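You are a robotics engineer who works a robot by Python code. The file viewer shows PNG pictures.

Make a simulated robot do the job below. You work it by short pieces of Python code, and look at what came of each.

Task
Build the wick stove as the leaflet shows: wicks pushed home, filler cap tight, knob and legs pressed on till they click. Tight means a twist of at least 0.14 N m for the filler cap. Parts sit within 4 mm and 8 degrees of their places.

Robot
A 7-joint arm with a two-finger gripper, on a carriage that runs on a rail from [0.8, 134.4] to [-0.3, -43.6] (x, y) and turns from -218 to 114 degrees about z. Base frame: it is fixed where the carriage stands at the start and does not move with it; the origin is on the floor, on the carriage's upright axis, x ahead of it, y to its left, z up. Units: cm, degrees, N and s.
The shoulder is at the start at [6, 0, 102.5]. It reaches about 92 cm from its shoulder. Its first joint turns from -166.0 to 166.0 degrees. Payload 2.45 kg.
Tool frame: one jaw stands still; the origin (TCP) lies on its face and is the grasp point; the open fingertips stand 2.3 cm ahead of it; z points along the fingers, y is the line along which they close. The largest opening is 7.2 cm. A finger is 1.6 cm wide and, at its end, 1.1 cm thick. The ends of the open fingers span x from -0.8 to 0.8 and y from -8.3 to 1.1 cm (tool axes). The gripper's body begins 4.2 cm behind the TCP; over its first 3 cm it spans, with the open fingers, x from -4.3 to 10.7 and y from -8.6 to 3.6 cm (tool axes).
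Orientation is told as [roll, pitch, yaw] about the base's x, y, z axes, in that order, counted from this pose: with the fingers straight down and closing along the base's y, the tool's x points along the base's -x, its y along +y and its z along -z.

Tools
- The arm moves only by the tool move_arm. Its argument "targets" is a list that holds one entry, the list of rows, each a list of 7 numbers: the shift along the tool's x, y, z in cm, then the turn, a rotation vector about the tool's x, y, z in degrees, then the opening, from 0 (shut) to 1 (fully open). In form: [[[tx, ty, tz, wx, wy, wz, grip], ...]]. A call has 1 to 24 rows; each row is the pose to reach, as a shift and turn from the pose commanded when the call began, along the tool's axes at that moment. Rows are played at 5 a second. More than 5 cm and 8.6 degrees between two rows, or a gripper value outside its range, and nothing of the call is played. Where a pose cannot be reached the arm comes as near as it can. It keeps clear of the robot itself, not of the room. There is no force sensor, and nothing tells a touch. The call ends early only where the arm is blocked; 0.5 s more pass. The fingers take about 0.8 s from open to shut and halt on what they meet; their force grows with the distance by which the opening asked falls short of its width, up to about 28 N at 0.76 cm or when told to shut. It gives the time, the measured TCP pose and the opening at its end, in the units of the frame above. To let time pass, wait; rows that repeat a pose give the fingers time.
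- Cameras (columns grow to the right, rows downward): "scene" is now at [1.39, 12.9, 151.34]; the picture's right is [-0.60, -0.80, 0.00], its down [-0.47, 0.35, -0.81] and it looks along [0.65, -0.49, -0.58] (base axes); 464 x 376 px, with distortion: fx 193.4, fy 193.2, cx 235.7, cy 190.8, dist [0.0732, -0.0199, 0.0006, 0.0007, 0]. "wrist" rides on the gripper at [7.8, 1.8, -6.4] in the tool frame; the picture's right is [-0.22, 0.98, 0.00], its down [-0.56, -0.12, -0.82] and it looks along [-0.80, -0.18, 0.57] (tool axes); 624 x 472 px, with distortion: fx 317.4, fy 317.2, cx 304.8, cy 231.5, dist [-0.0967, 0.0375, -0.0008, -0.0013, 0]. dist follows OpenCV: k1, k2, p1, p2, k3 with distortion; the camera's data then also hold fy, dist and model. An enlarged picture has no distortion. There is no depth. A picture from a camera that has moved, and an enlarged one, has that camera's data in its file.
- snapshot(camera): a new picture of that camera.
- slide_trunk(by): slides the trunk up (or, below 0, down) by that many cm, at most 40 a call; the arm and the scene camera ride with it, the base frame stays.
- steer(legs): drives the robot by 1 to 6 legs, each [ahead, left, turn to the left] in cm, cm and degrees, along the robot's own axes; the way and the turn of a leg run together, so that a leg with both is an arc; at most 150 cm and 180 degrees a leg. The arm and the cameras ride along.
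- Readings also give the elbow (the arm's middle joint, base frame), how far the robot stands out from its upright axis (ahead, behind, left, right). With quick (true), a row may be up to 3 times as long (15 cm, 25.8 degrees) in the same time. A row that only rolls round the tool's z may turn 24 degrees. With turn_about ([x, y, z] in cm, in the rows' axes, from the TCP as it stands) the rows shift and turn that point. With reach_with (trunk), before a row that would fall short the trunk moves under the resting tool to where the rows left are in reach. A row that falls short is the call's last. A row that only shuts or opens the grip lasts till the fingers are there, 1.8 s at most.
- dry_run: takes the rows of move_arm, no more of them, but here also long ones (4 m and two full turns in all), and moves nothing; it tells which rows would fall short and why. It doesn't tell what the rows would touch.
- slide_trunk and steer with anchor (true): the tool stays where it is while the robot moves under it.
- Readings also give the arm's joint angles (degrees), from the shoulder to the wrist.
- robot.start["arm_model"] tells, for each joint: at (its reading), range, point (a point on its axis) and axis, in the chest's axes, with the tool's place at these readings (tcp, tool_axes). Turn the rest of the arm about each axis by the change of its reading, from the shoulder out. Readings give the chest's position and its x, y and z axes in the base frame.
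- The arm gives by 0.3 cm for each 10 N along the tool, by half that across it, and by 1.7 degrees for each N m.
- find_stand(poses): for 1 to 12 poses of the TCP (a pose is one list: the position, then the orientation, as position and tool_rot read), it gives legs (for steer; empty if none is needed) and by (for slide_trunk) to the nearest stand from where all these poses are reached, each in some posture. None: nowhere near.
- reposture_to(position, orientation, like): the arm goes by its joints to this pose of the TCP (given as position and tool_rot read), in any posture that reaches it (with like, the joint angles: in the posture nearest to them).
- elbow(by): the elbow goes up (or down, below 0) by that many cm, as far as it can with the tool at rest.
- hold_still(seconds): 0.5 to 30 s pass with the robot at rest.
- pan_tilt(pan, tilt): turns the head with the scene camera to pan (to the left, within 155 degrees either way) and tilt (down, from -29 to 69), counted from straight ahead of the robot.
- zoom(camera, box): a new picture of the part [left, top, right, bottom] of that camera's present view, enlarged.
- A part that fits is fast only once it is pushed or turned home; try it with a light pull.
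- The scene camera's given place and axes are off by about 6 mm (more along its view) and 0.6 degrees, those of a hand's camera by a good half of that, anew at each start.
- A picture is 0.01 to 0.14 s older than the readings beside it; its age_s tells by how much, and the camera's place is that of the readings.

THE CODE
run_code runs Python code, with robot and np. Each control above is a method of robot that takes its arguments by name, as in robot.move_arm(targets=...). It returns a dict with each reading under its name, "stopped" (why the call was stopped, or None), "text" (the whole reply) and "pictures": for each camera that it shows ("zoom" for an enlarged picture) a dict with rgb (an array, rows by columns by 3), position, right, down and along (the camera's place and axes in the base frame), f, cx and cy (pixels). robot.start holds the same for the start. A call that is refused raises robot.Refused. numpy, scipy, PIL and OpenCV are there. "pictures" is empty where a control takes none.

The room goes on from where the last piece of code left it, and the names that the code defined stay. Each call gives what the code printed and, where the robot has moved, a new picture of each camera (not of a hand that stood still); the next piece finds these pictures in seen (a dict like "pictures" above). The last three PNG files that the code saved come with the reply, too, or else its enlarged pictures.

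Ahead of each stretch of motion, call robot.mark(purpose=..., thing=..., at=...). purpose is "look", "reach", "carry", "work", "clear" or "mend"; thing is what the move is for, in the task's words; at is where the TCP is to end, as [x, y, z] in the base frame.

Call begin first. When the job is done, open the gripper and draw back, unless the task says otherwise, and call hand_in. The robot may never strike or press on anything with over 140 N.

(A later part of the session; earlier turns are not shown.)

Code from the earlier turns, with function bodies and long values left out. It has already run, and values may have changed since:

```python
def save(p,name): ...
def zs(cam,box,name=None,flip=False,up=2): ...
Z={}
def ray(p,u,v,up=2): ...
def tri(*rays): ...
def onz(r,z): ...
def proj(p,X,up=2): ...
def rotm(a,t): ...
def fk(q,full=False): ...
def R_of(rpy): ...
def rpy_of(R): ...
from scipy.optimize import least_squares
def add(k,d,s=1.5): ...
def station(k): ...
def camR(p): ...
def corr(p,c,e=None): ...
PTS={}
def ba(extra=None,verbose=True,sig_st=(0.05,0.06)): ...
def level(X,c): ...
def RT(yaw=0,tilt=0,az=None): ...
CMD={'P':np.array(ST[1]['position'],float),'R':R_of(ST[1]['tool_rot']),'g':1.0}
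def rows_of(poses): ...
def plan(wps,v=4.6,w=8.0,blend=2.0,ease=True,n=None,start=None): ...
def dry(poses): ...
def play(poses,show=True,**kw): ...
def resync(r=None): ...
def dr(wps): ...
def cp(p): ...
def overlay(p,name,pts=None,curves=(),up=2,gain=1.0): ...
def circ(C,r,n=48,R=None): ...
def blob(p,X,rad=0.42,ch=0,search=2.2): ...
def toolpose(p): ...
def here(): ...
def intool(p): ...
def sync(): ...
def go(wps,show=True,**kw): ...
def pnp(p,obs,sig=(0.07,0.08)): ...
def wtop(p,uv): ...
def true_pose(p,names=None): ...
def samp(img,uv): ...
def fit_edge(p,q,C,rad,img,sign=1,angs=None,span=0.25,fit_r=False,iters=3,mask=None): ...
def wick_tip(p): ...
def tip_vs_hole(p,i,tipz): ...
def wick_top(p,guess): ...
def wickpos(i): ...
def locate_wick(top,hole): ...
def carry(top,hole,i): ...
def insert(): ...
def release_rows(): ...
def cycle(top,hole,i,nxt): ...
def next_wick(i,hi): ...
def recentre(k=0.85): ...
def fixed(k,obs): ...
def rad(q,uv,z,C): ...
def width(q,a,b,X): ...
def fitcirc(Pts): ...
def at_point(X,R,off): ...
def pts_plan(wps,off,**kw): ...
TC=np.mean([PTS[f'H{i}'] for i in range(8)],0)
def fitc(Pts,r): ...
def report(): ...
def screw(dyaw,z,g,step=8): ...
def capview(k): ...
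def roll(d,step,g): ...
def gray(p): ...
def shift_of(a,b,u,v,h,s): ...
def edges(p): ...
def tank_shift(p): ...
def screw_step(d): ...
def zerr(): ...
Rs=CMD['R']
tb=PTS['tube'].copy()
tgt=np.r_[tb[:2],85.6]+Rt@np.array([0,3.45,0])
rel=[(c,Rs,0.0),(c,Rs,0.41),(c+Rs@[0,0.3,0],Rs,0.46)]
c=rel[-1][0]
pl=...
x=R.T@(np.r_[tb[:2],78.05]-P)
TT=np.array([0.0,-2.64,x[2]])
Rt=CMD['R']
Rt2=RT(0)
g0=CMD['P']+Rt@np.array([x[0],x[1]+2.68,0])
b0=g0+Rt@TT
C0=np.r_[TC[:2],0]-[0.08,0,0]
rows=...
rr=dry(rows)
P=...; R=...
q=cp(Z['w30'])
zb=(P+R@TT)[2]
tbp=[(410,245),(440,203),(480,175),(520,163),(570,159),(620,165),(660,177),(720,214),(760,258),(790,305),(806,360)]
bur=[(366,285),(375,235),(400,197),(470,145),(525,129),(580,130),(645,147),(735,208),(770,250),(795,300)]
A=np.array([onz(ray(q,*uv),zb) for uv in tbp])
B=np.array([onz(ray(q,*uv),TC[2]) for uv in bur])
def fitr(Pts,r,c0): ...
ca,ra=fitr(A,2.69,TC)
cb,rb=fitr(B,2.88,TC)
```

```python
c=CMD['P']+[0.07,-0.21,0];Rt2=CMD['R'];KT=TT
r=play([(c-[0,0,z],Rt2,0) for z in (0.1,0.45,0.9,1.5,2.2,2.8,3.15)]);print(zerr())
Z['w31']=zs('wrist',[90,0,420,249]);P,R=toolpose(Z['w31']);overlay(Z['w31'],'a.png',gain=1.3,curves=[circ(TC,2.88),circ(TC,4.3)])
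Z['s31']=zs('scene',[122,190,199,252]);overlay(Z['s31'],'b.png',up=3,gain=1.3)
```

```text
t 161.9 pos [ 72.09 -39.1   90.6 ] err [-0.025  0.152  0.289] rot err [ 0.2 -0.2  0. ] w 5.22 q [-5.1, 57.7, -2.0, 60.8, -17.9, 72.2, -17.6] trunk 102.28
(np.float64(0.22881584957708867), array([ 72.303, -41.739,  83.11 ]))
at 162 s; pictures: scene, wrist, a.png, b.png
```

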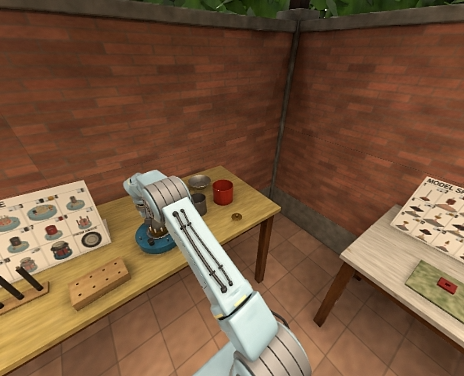

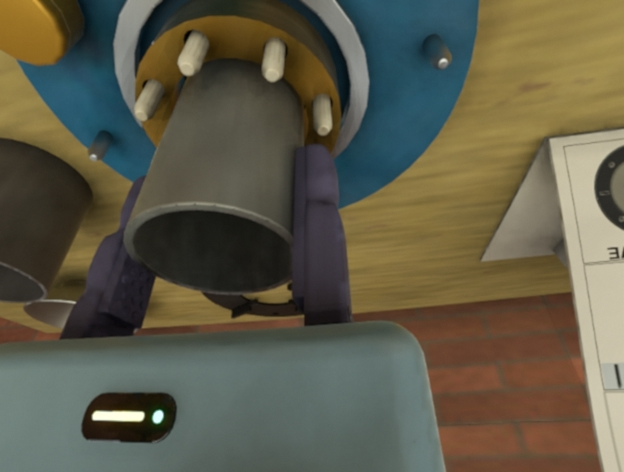

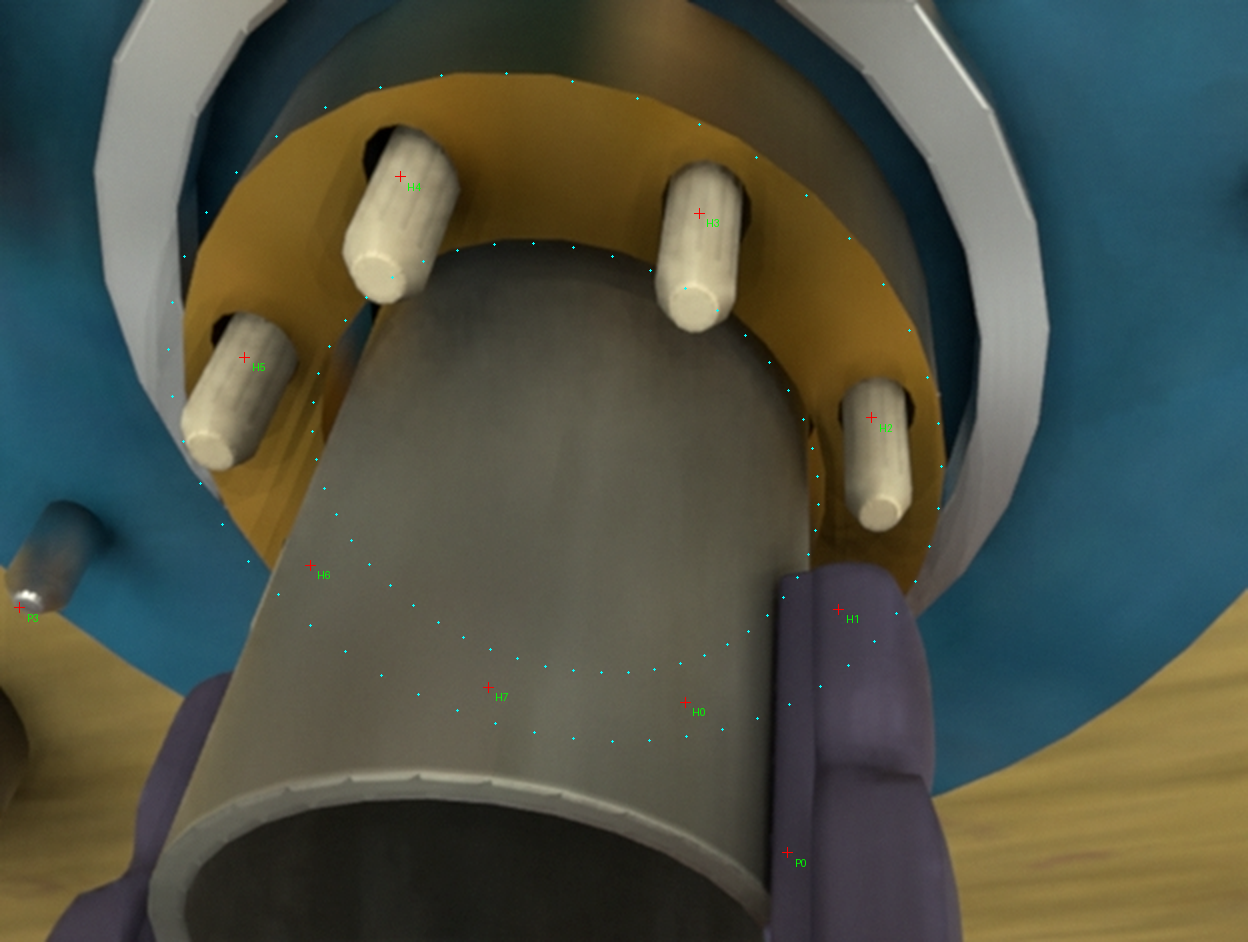

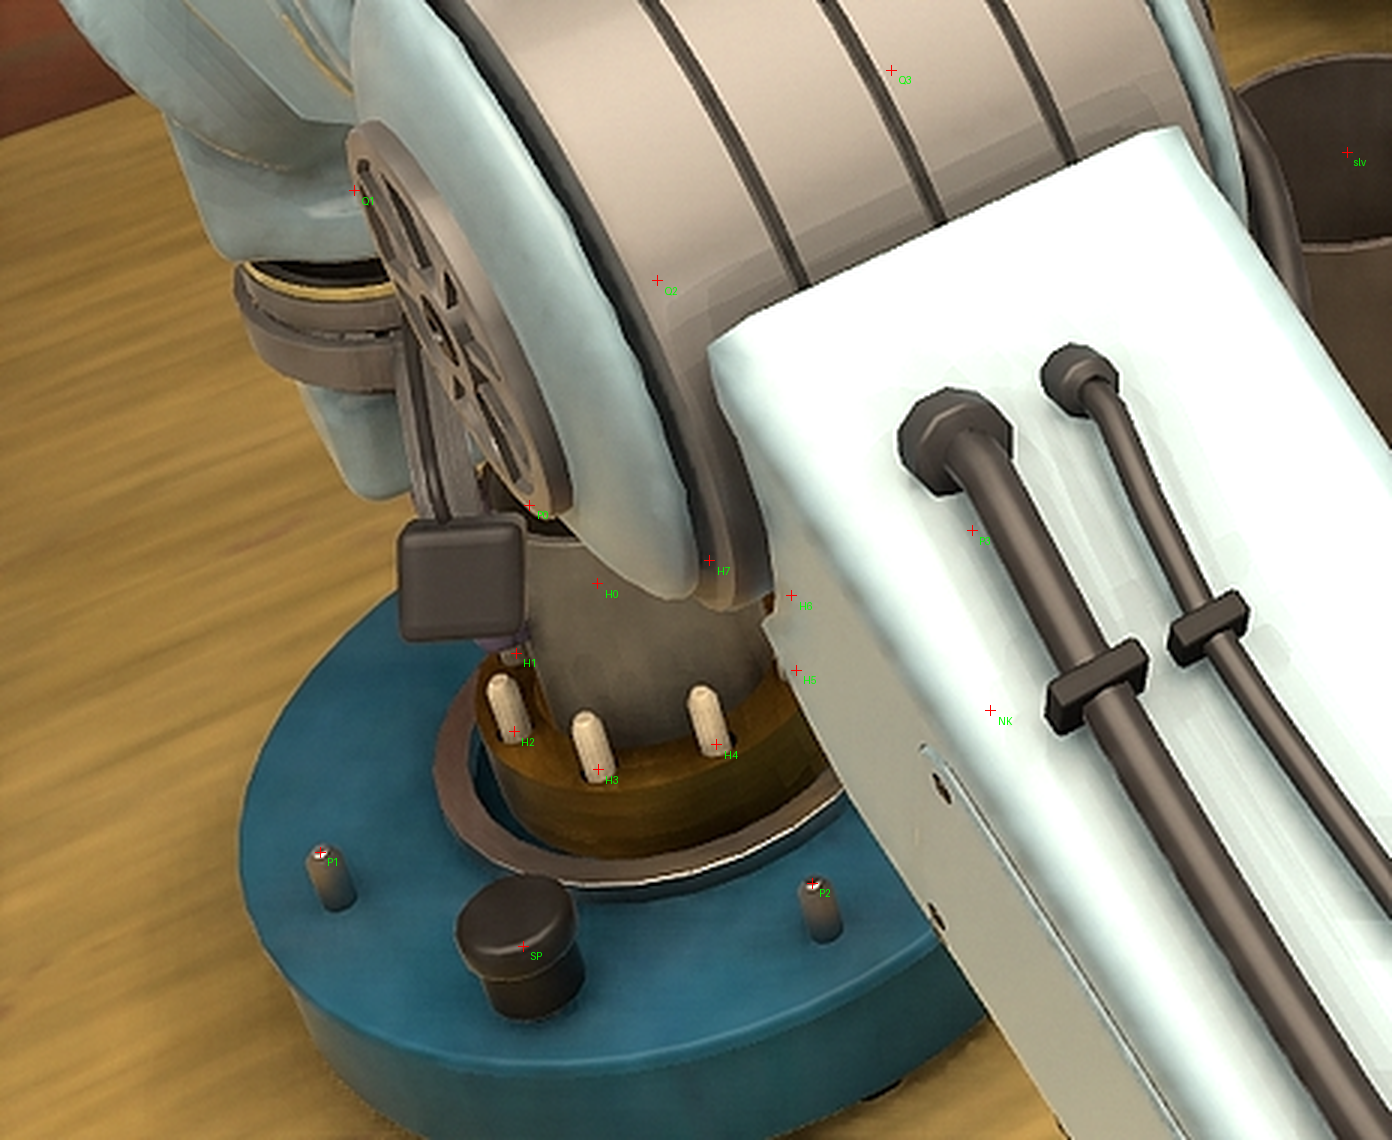

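```python
print(tri(ray(cp(Z['w_parts']),472,276),ray(cp(Z['s1_parts']),647,523),ray(cp(Z['s_parts']),623,487),ray(cp(Z['w1_far']),231,238)),PTS['spr'])
c=CMD['P']+[0,0,0.1];Rs=CMD['R'];Rt=RT(-15);sp_=PTS['spr'].copy()
tgt=np.r_[sp_[:2],81.9]+Rt@np.array([0,0.65+0.55,0])
robot.mark(purpose='reach',thing='flame spreader',at=[round(float(v),1) for v in tgt])
rel=[(c,Rs,0.0),(c,Rs,0.81),(c+Rs@[0,0.45,0],Rs,0.9)]
c=rel[-1][0]
pl=plan([(c+[0,0,6],Rs,0.9),((68,-50,96.5),RT(-5),0.7),((62,-70,90),RT(-12),0.4),(tgt+[0,0,3.5],Rt,0.35),(tgt,Rt,0.35)],v=4.4,blend=1.4,start=rel[-1])
print(len(pl)+3);rr=dry(rel+pl)
if 'every' in rr['text']:
    r=play(rel+pl)
    Z['w32']=zs('wrist',[140,60,420,272]);overlay(Z['w32'],'a.png',gain=1.5,curves=[circ(PTS['spr'],0.62,16),circ(np.r_[sp_[:2],79.0],2.8)])
    Z['s32']=zs('scene',[122,190,199,252]);overlay(Z['s32'],'b.png',up=3,gain=1.3,curves=[circ(np.r_[TC[:2],91.88],2.7)])
```

```text
(array([ 60.773, -78.314,  78.972]), np.float64(0.06180608024308151)) [ 60.837 -78.342  80.236]
17
every row is in reach
t 166.3 pos [ 61.29 -77.22  81.92] err [ 0.142 -0.037  0.02 ] rot err [ 0.24 -0.27  0.3 ] w 2.6 q [29.1, 62.4, -3.6, 67.6, -11.2, 58.7, -35.3] trunk 102.36
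at 166 s; pictures: scene, wrist, a.png, b.png
```

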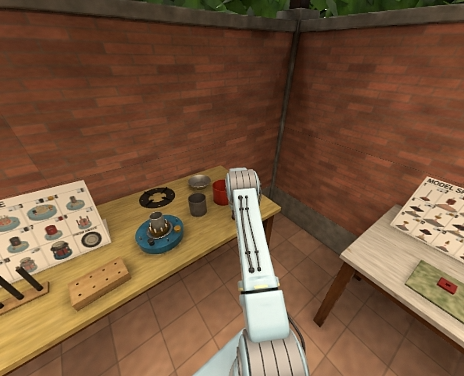

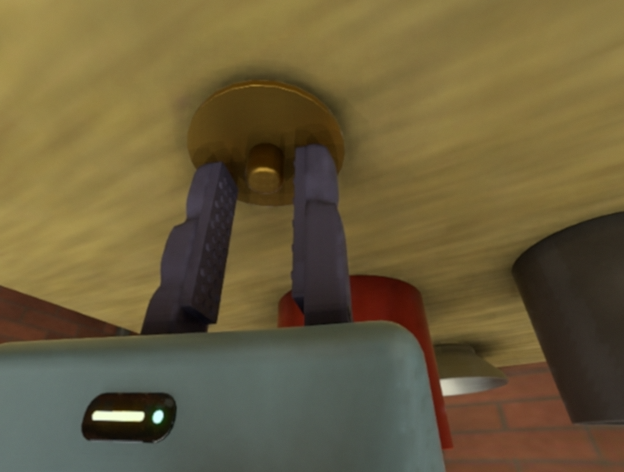

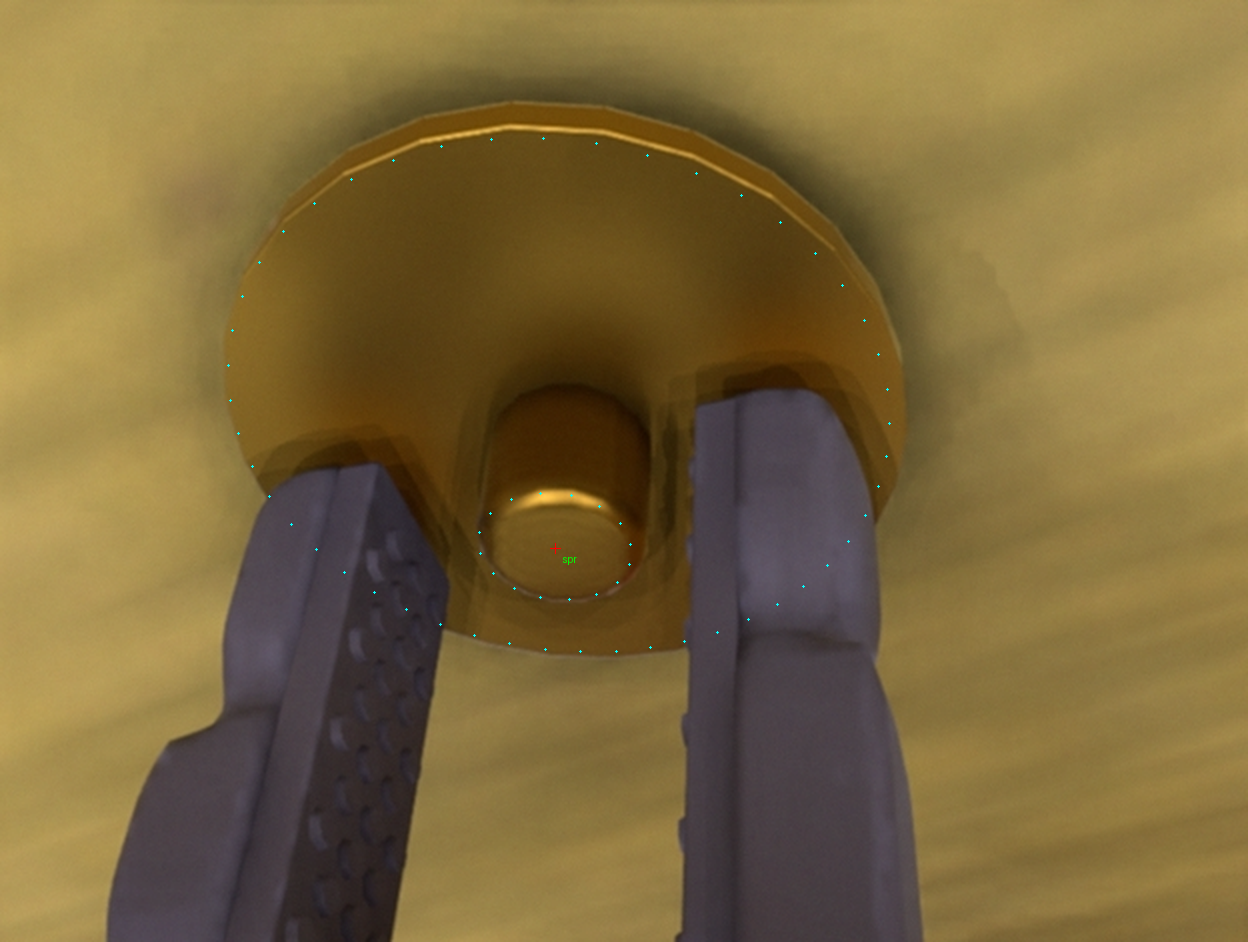

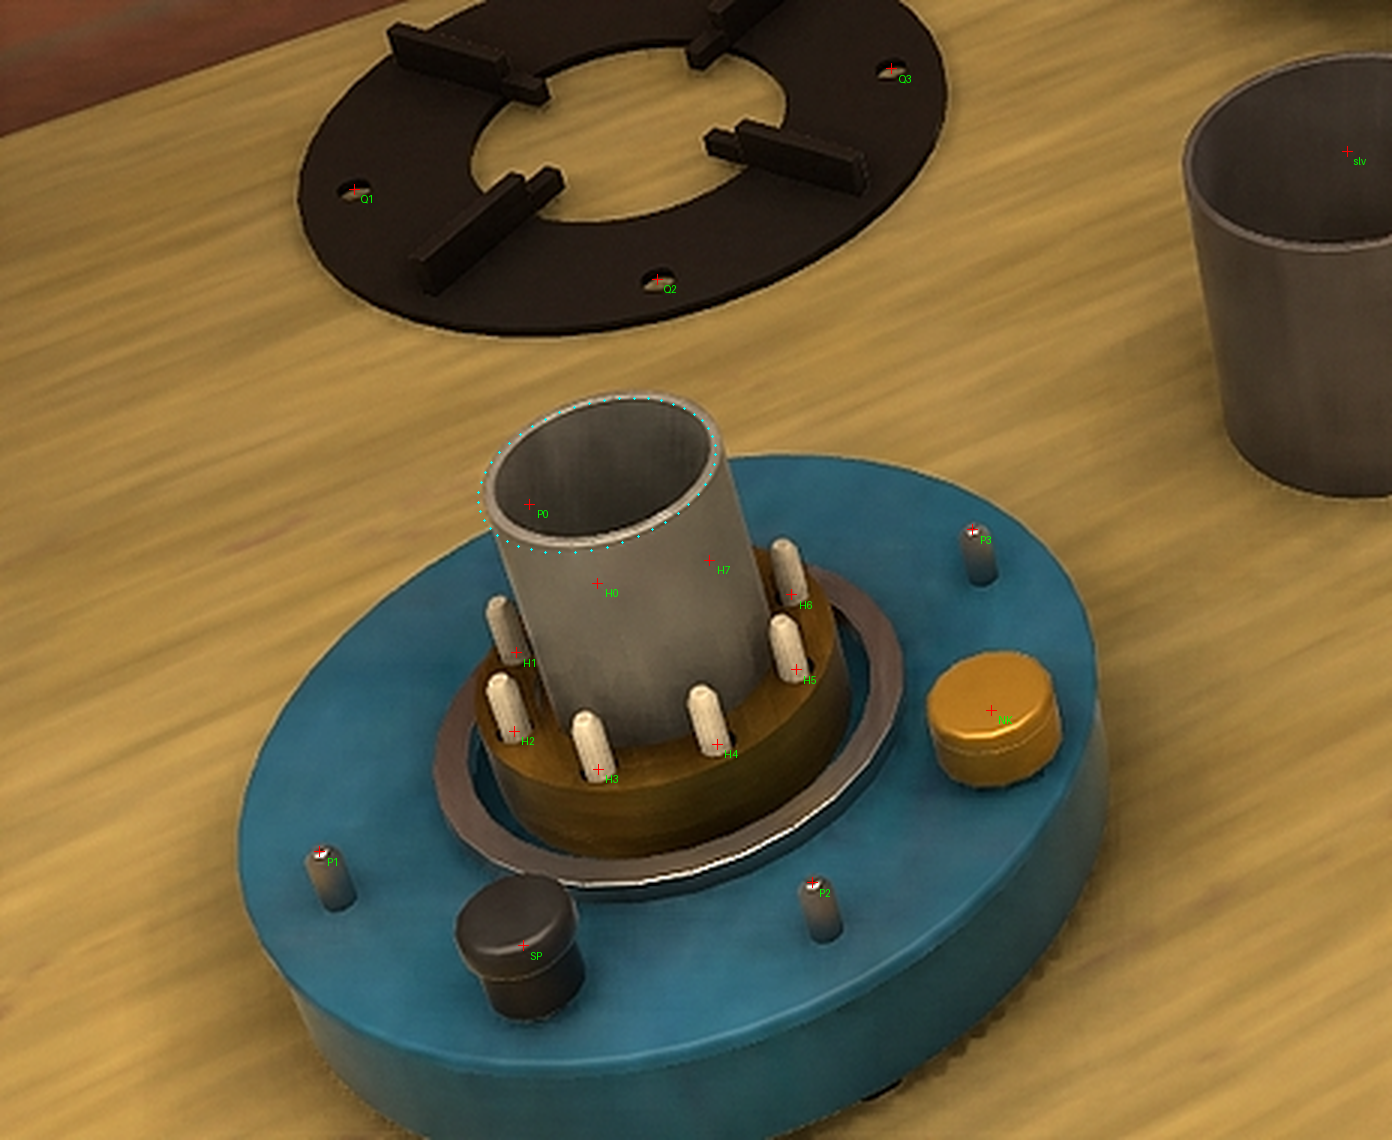

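```python
T=intool(Z['w32']);P,R=toolpose(Z['w32']);zt=(R.T@(np.r_[sp_[:2],79.0]-P))[2]
disc=[(283,219),(345,174),(421,143),(510,126),(602,131),(694,155),(771,196),(834,249),(560,656),(620,657)]
cd,res=fitcirc([onz(ray(T,*uv),zt) for uv in disc]);print(zt,cd,res)
Rt=CMD['R'];Rt2=RT(0)
g0=CMD['P']+Rt@np.array([cd[0]-0.05,cd[1]+0.63,0.35]);ST_=np.array([0.05,-0.6,zt-0.35+0.95]);b0=g0+Rt@ST_
C0=np.r_[TC[:2],0]+[0.0,-0.2,0]
robot.mark(purpose='carry',thing='flame spreader',at=[round(float(v),1) for v in C0+[0,0,91.3]-Rt2@ST_])
rows=[(g0,Rt,0.28),(g0,Rt,0.0),(g0,Rt,0.0)]
rows+=pts_plan([(b0+[0,0,4],Rt),((63,-68,90),RT(-11)),((69,-51,94.6),RT(-4)),(C0+[0,0,94.6],Rt2),(C0+[0,0,92.6],Rt2)],ST_,v=4.2,blend=1.3,start=(b0,Rt,0.0))
print(len(rows));rr=dry(rows)
if 'every' in rr['text']:
    r=play(rows)
    Z['w33']=zs('wrist',[140,30,420,242]);P,R=toolpose(Z['w33']);overlay(Z['w33'],'a.png',gain=1.3,curves=[circ(P+R@(ST_-[0,0,0.95]),2.87),circ(np.r_[TC[:2],91.9],2.7)])
    Z['s33']=zs('scene',[122,190,199,252]);overlay(Z['s33'],'b.png',up=3,gain=1.3)
```

```text
2.7211102324504255 [ 0.133 -1.139  2.889] 0.014881755666106056
17
every row is in reach
t 170.3 pos [ 72.12 -41.21  95.77] err [-0.055  0.072 -0.151] rot err [-0.  -0.3 -0.1] w 1.23 q [-3.6, 54.0, -2.4, 59.2, -20.2, 78.7, -21.4] trunk 102.36
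at 170 s; pictures: scene, wrist, a.png, b.png
```

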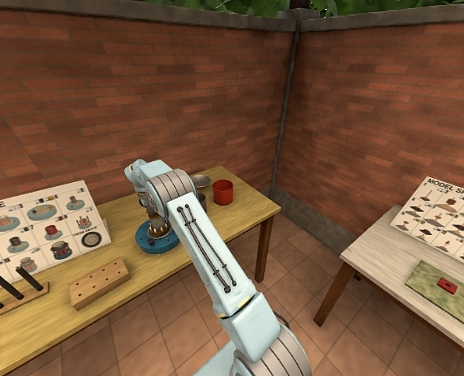

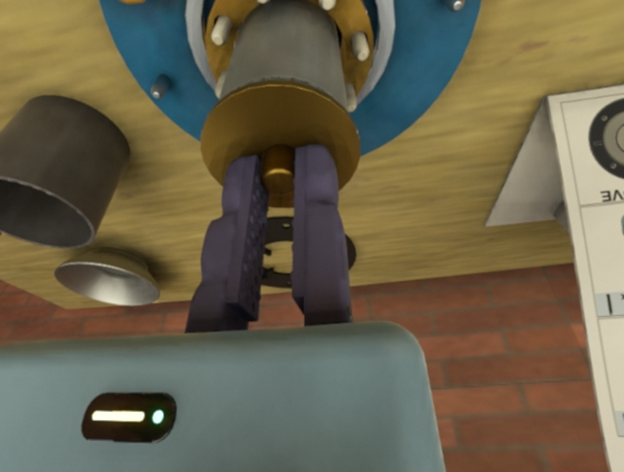

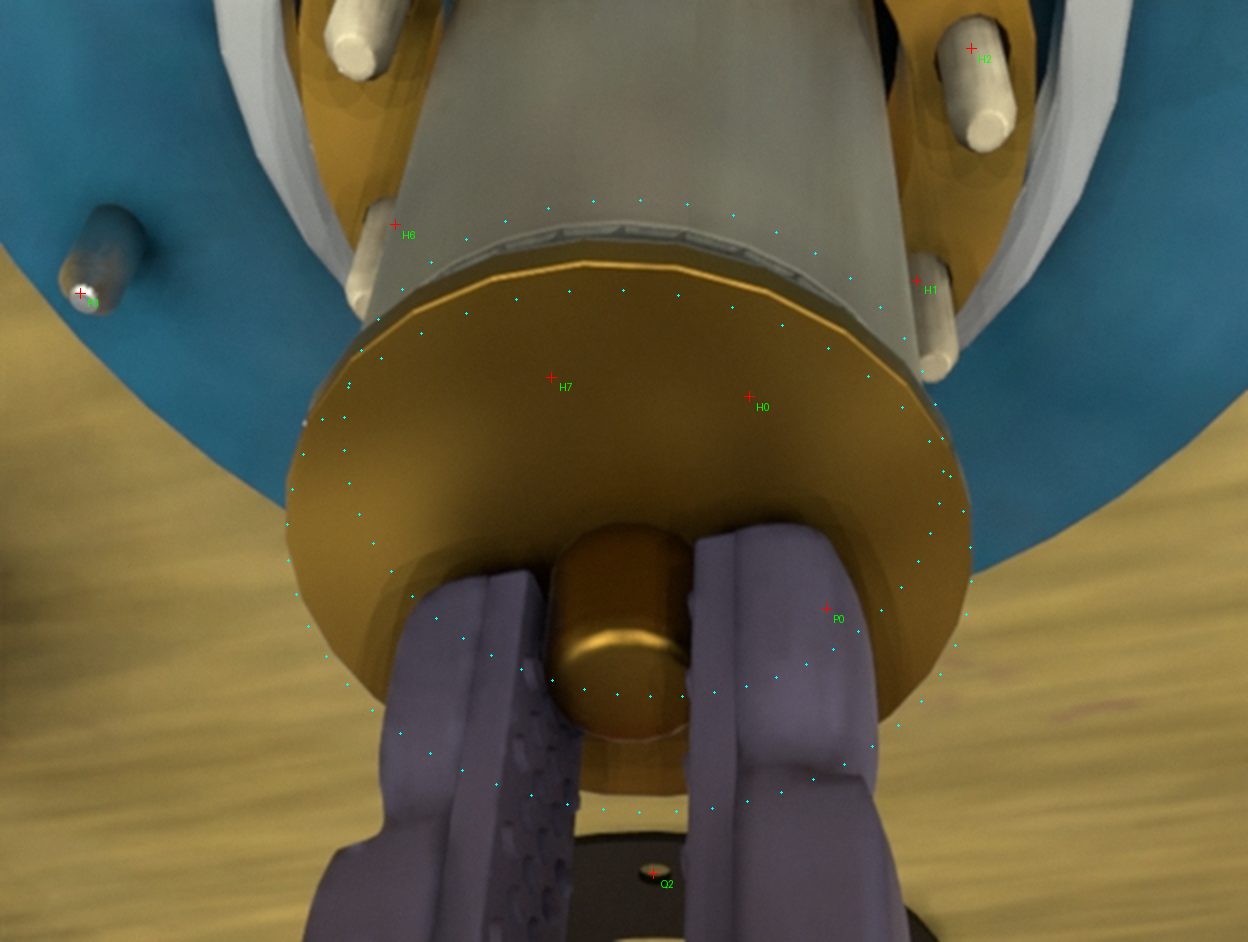

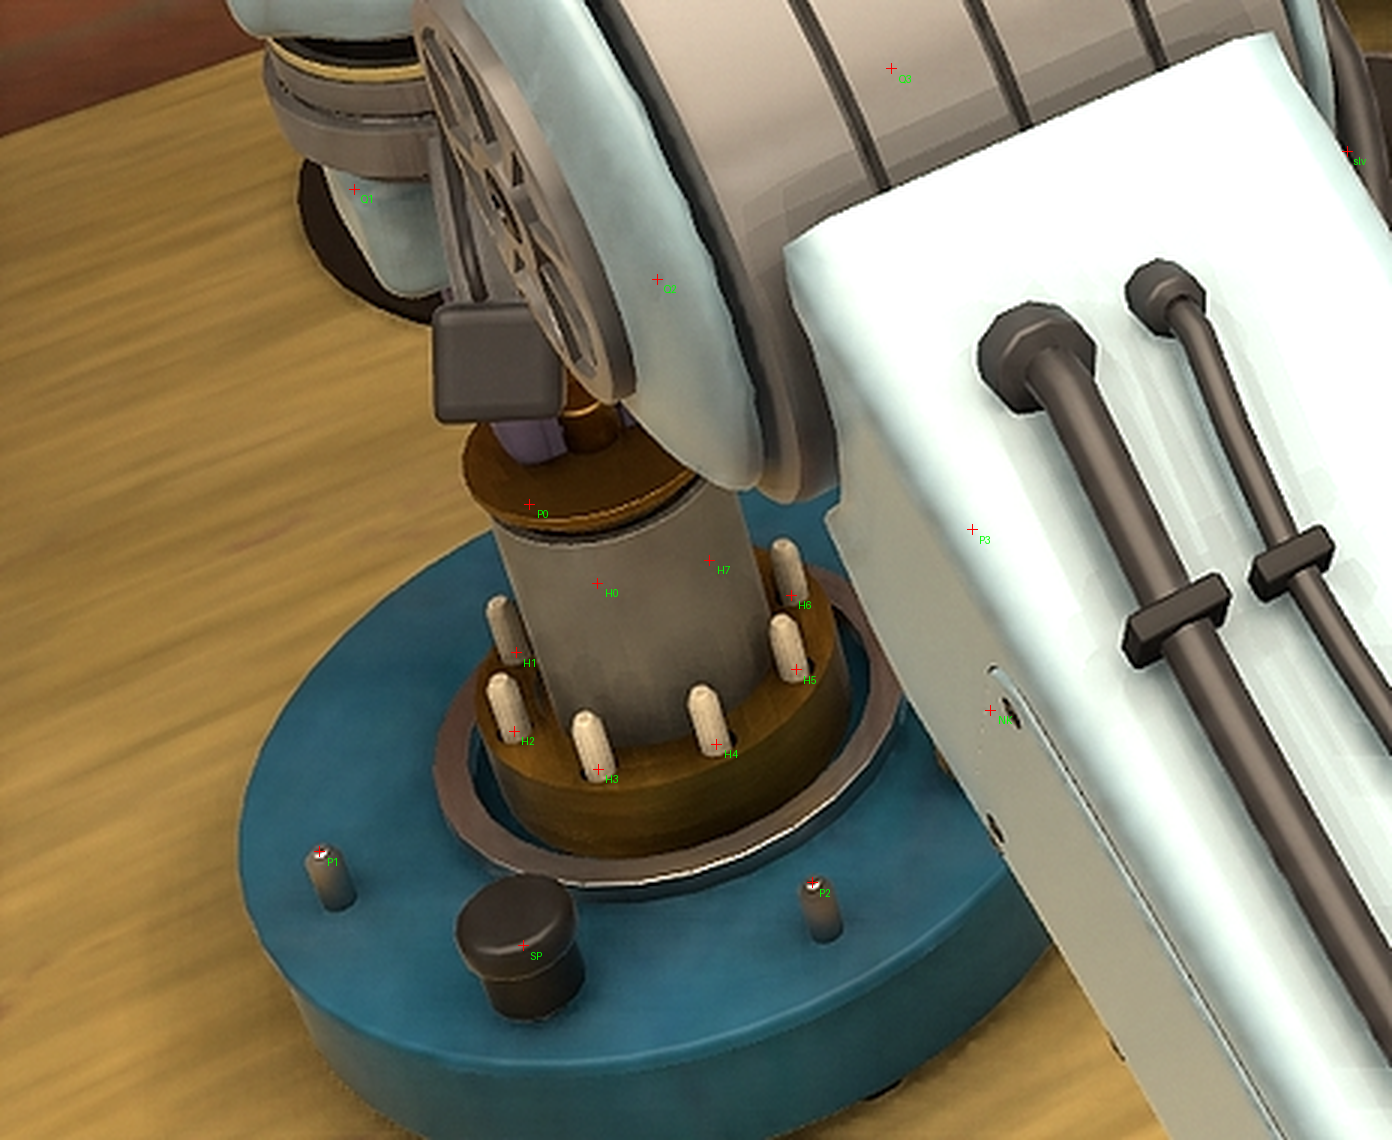

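```python
T=intool(Z['w33']);P,R=toolpose(Z['w33']);q=cp(Z['w33'])
disc=[(352,359),(414,312),(494,277),(586,263),(680,268),(768,291),(843,331),(620,795),(665,795),(287,520),(972,540),(940,660),(330,650)]
for z in (2.3,2.4,2.5,2.6): print(z,fitcirc([onz(ray(T,*uv),z) for uv in disc]))
rim=[(445,270),(500,240),(560,226),(622,221),(684,227),(745,243),(800,268),(845,303)]
for z in (91.9,92.0): print(z,fitr([R.T@(onz(ray(q,*uv),z)-P) for uv in rim],2.7,[0,-0.6]),(R.T@(np.r_[TC[:2],z]-P)))
Z['w33_r']=zs('wrist',[0,80,200,320])
qs=cp(Z['s32']);rim2=[(483,497),(722,437),(612,393),(585,548),(520,422),(690,505),(680,399),(510,534)]
for z in (91.9,92.0): print(z,fitcirc([onz(ray(qs,*uv,3),z) for uv in rim2]),TC)
```

```text
2.3 (array([ 0.335, -0.516,  2.805]), np.float64(0.031840340229276176))
2.4 (array([ 0.25 , -0.545,  2.837]), np.float64(0.032210692669432106))
2.5 (array([ 0.165, -0.575,  2.87 ]), np.float64(0.03258104495289027))
2.6 (array([ 0.08 , -0.604,  2.903]), np.float64(0.03295139762921595))
91.9 (array([-0.061, -0.641]), np.float64(0.011)) [ 0.079 -0.537  3.792]
92.0 (array([-0.012, -0.624]), np.float64(0.012)) [ 0.079 -0.537  3.692]
91.9 (array([ 72.282, -41.827,   2.772]), np.float64(0.1814828280522094)) [ 72.125 -41.682  85.487]
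92.0 (array([ 72.163, -41.808,   2.767]), np.float64(0.18117908292408735)) [ 72.125 -41.682  85.487]
at 170 s; pictures: 338_zoom.png
```

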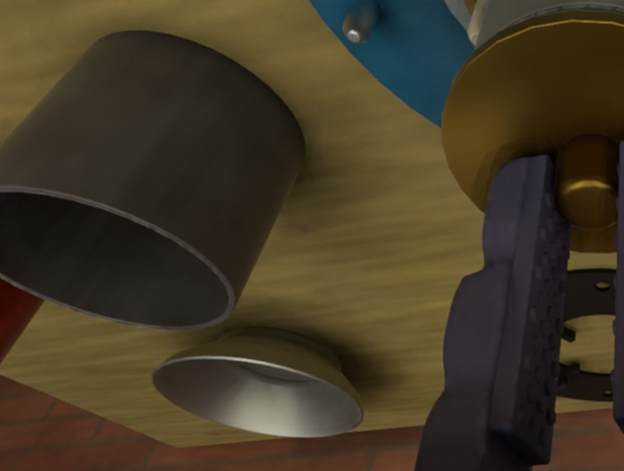

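```python
KT=np.array([0.12,-0.59,2.85]);d=R@np.array([-0.14,-0.04,0]);d[2]=0;c=CMD['P']+d;Rt2=CMD['R']
r=play([(c-[0,0,z],Rt2,0) for z in (0.1,0.45,0.8,1.05)]);print(zerr())
Z['w34']=zs('wrist',[140,30,420,242]);P,R=toolpose(Z['w34']);overlay(Z['w34'],'a.png',gain=1.3)
Z['s34']=zs('scene',[122,190,199,252]);overlay(Z['s34'],'b.png',up=3,gain=1.3)
```

```text
t 171.2 pos [ 72.39 -41.3   94.91] err [0.075 0.022 0.039] rot err [-0.  -0.2 -0.1] w 1.23 q [-3.5, 54.9, -2.3, 58.9, -20.0, 78.0, -21.2] trunk 102.36
(np.float64(0.0010998855179735756), array([ 72.223, -41.862,  91.985]))
at 171 s; pictures: scene, wrist, a.png, b.png
```

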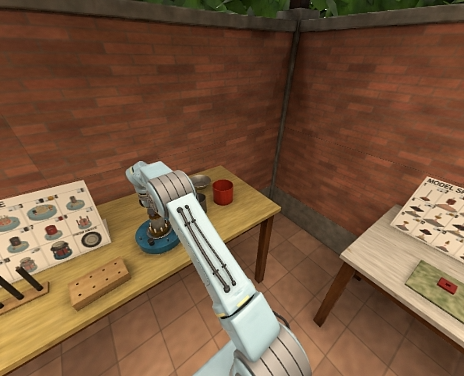

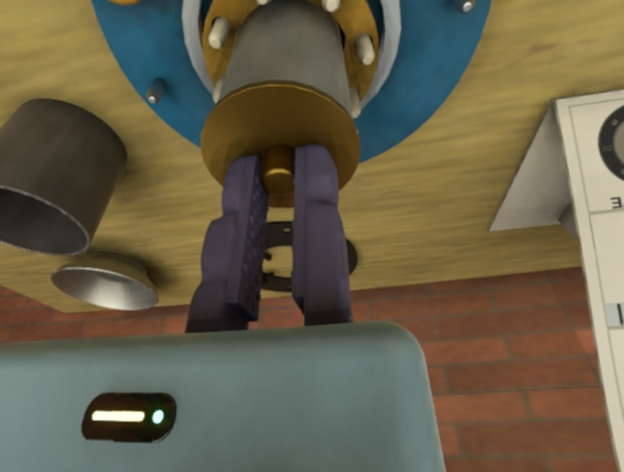

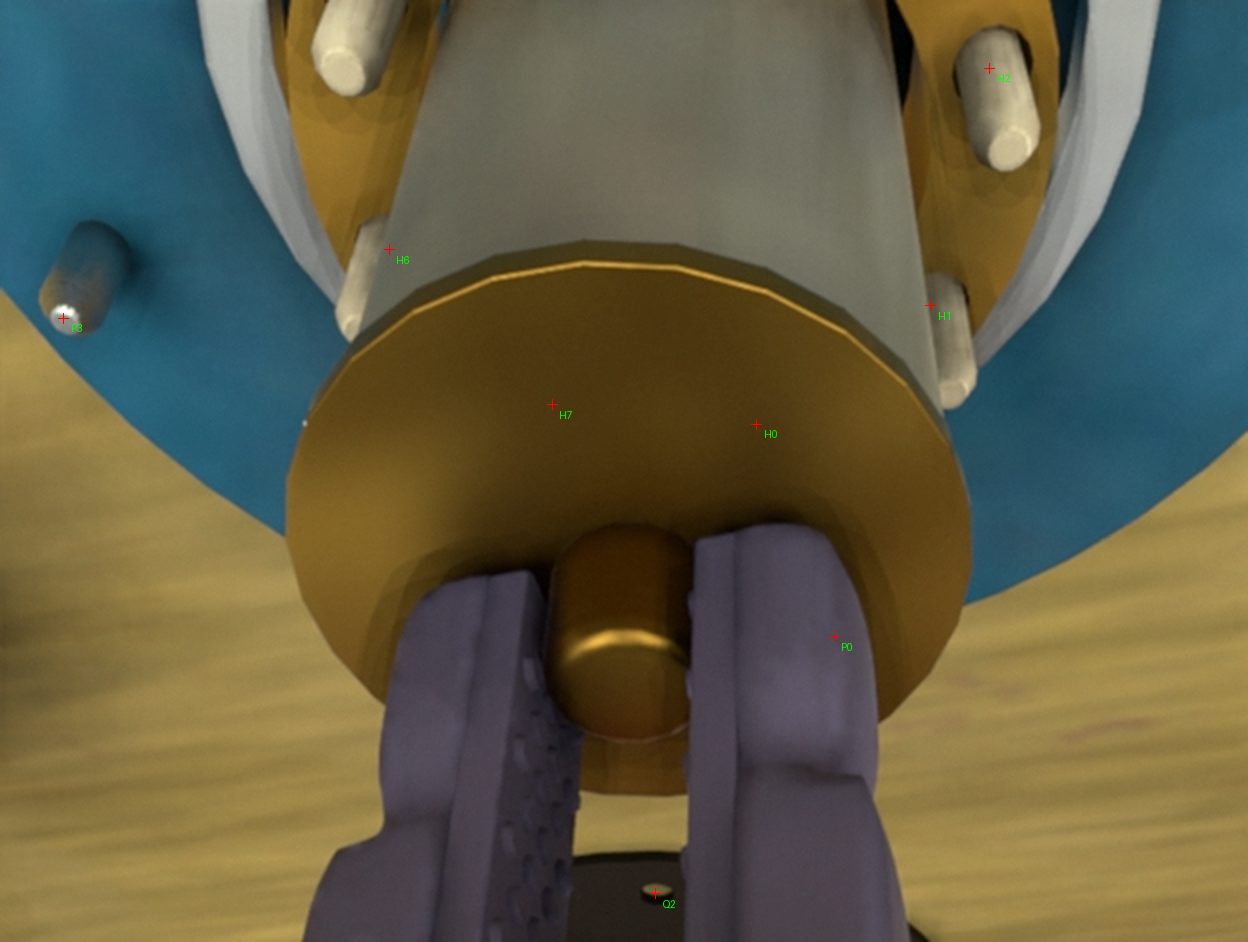

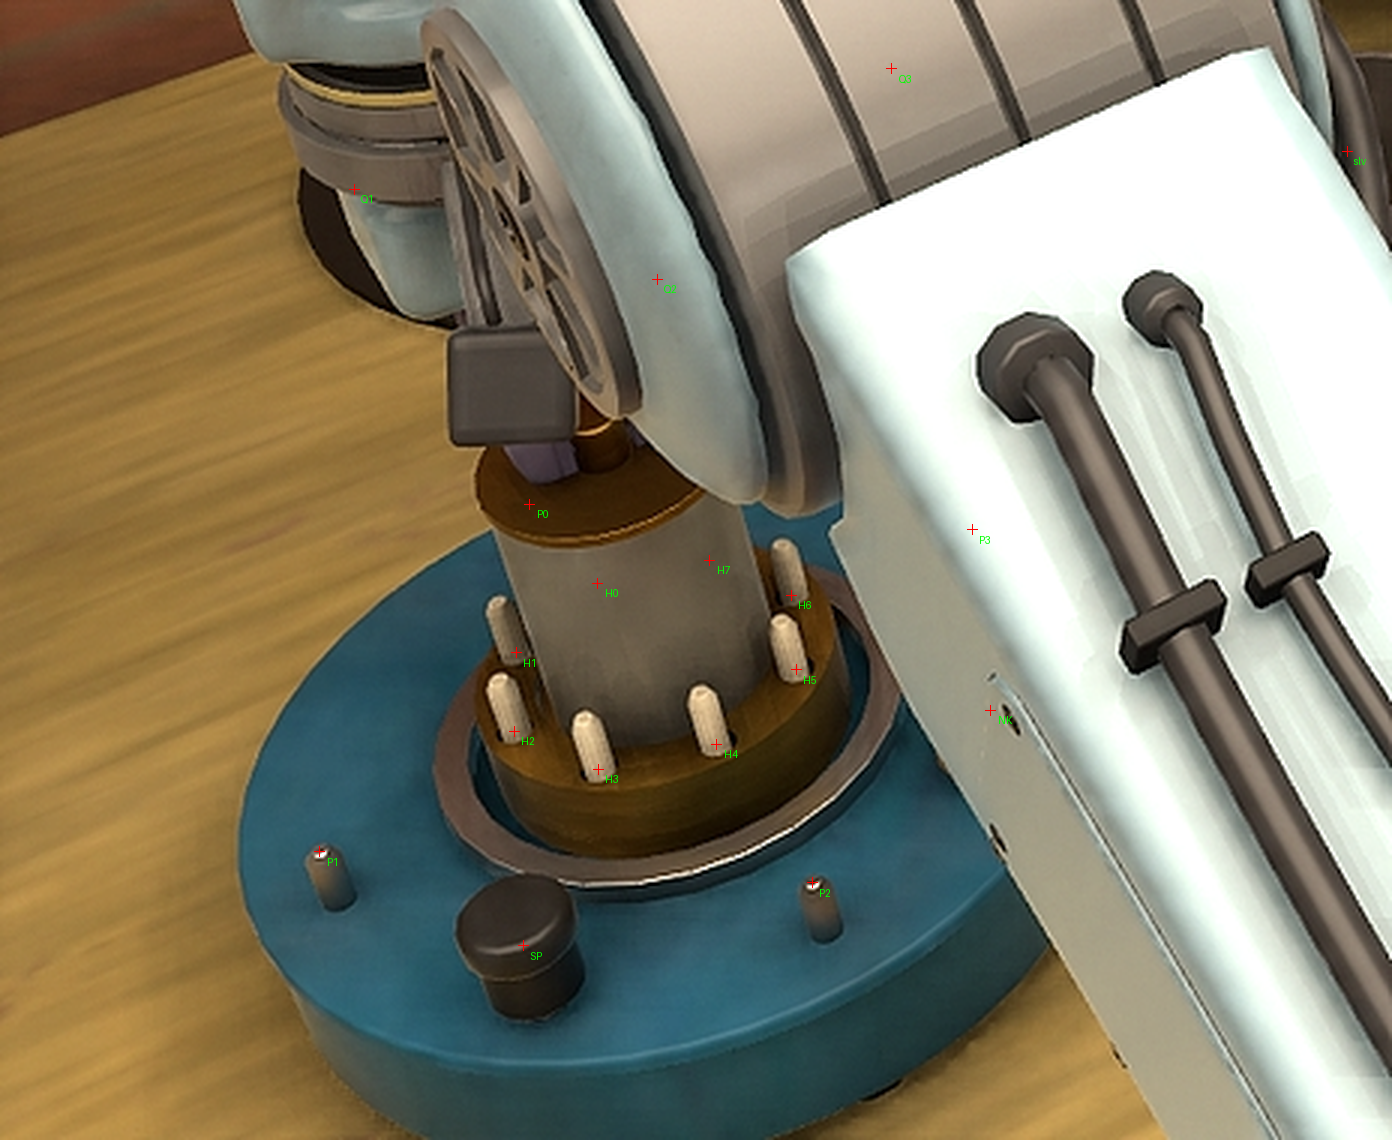

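```python
sl=PTS['slv'];ca=PTS['cas'];print(sl,ca)
overlay(Z['w33_r'],'a.png',gain=1.5,curves=[circ(sl,4.7,72),circ(np.r_[sl[:2],78.05],4.7,72),circ(PTS['bowl'],7.4,72)])
overlay(Z['w17_r'],'b.png',gain=1.5,curves=[circ(sl,4.7,72),circ(np.r_[sl[:2],78.05],4.7,72),circ(ca,6.05,72)])
T=intool(Z['w2_f'])
for uv in [(1000,140),(1050,260),(1083,470),(1075,570),(1120,710),(1143,930)]:
    o,d=ray(T,*uv);print(uv,[(o+d*(x-o[0])/d[0]).round(2) for x in (-0.5,0,0.5)])
```

```text
[ 77.972 -64.465  87.452] [ 78.85  -81.84   88.401]
(1000, 140) [array([-0.5 ,  1.04,  3.39]), array([0. , 1.1, 2.8]), array([0.5 , 1.16, 2.2 ])]
(1050, 260) [array([-0.5 ,  1.27,  2.41]), array([0.  , 1.31, 1.87]), array([0.5 , 1.36, 1.34])]
(1083, 470) [array([-0.5 ,  1.35,  0.95]), array([0.  , 1.39, 0.5 ]), array([0.5 , 1.43, 0.06])]
(1075, 570) [array([-0.5 ,  1.28,  0.34]), array([ 0.  ,  1.32, -0.06]), array([ 0.5 ,  1.37, -0.47])]
(1120, 710) [array([-0.5 ,  1.43, -0.48]), array([ 0.  ,  1.47, -0.83]), array([ 0.5 ,  1.5 , -1.19])]
(1143, 930) [array([-0.5 ,  1.45, -1.6 ]), array([ 0.  ,  1.48, -1.89]), array([ 0.5 ,  1.52, -2.17])]
at 171 s; pictures: a.png, b.png
```

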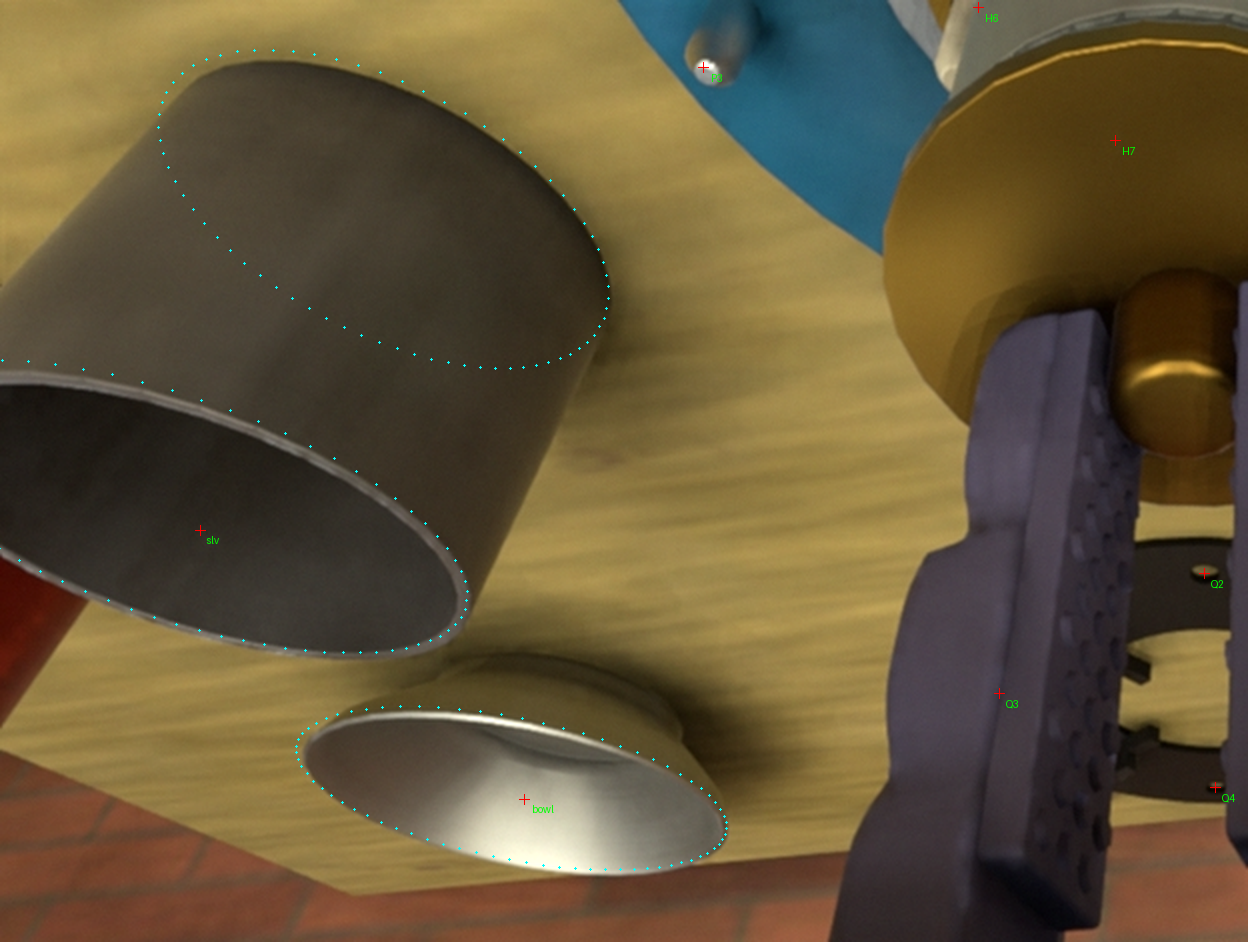

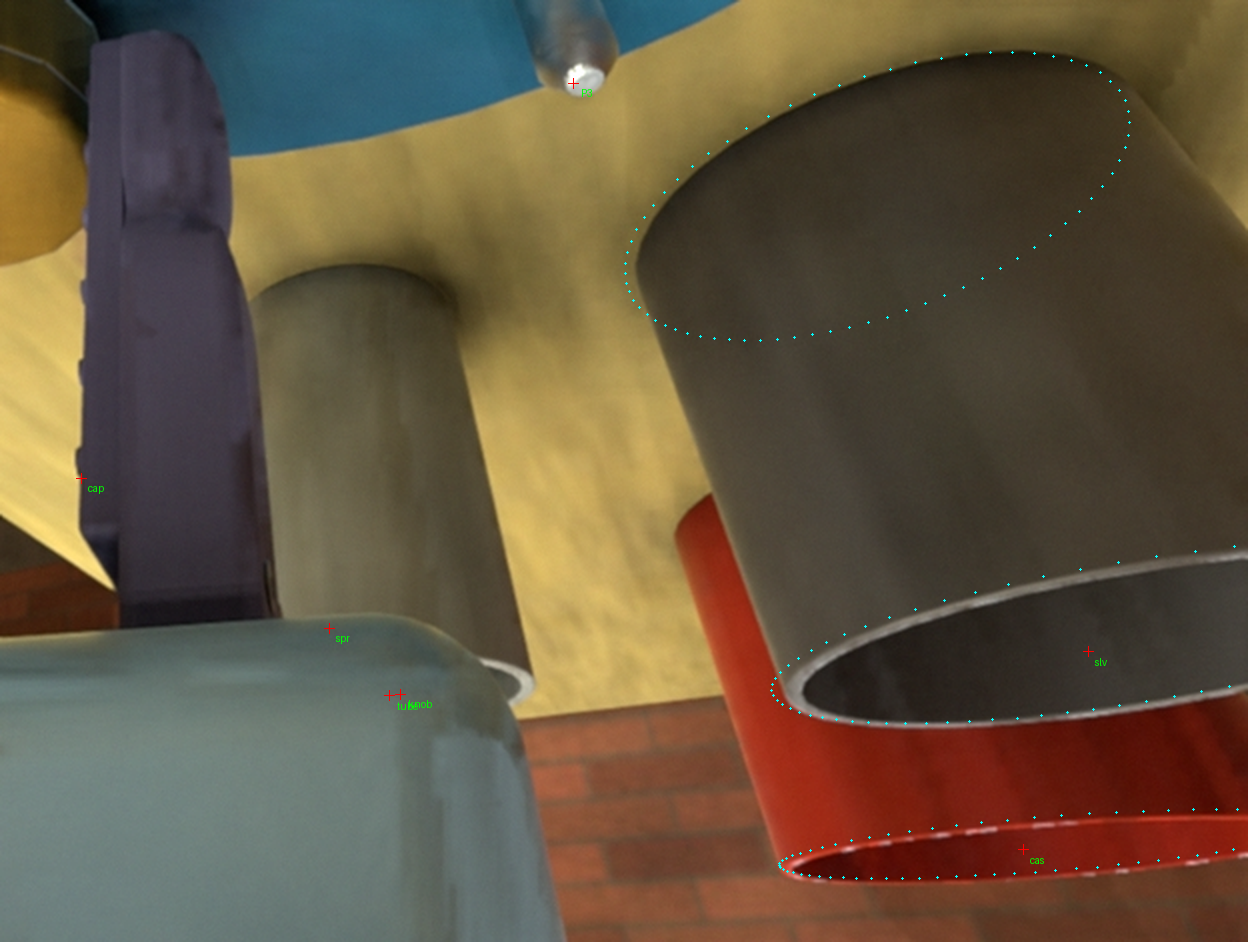

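```python
SL=np.array([78.05,-64.45,87.52]);Rv=RT(-106);yv=Rv[:,1]
tgt=np.r_[SL[:2],88.0]-yv*(4.54-0.62)
robot.mark(purpose='reach',thing='outer sleeve',at=[round(float(v),1) for v in tgt])
c=CMD['P'].copy();Rs=CMD['R']
rel=[(c,Rs,0.22),(c+Rs@[0,0.3,0],Rs,0.27)];c=rel[-1][0]
pl=plan([(c+[0,0,2.8],RT(-3),0.27),((72.6,-52,97),RT(-55),0.22),(tgt+[0,0,4],Rv,0.2),(tgt,Rv,0.2)],v=2.5,w=8,blend=0.9,start=rel[-1])
print(len(pl)+2);rr=dry(rel+pl)
if 'every' in rr['text']:
    r=play(rel+pl)
    Z['w35']=zs('wrist',[180,0,624,336]);overlay(Z['w35'],'a.png',gain=1.4,curves=[circ(SL,4.65,72),circ(np.r_[SL[:2],78.05],4.65,72)])
    Z['s35']=zs('scene',[122,190,199,252]);overlay(Z['s35'],'b.png',up=3,gain=1.3)
```

```text
20
every row is in reach
t 175.6 pos [ 74.35 -63.07  87.95] err [ 0.068  0.3   -0.05 ] rot err [-0.27 -0.23  0.1 ] w 1.41 q [8.5, 71.4, -24.1, 38.3, -1.7, 86.9, 56.2] trunk 102.36
at 176 s; pictures: scene, wrist, a.png, b.png
```

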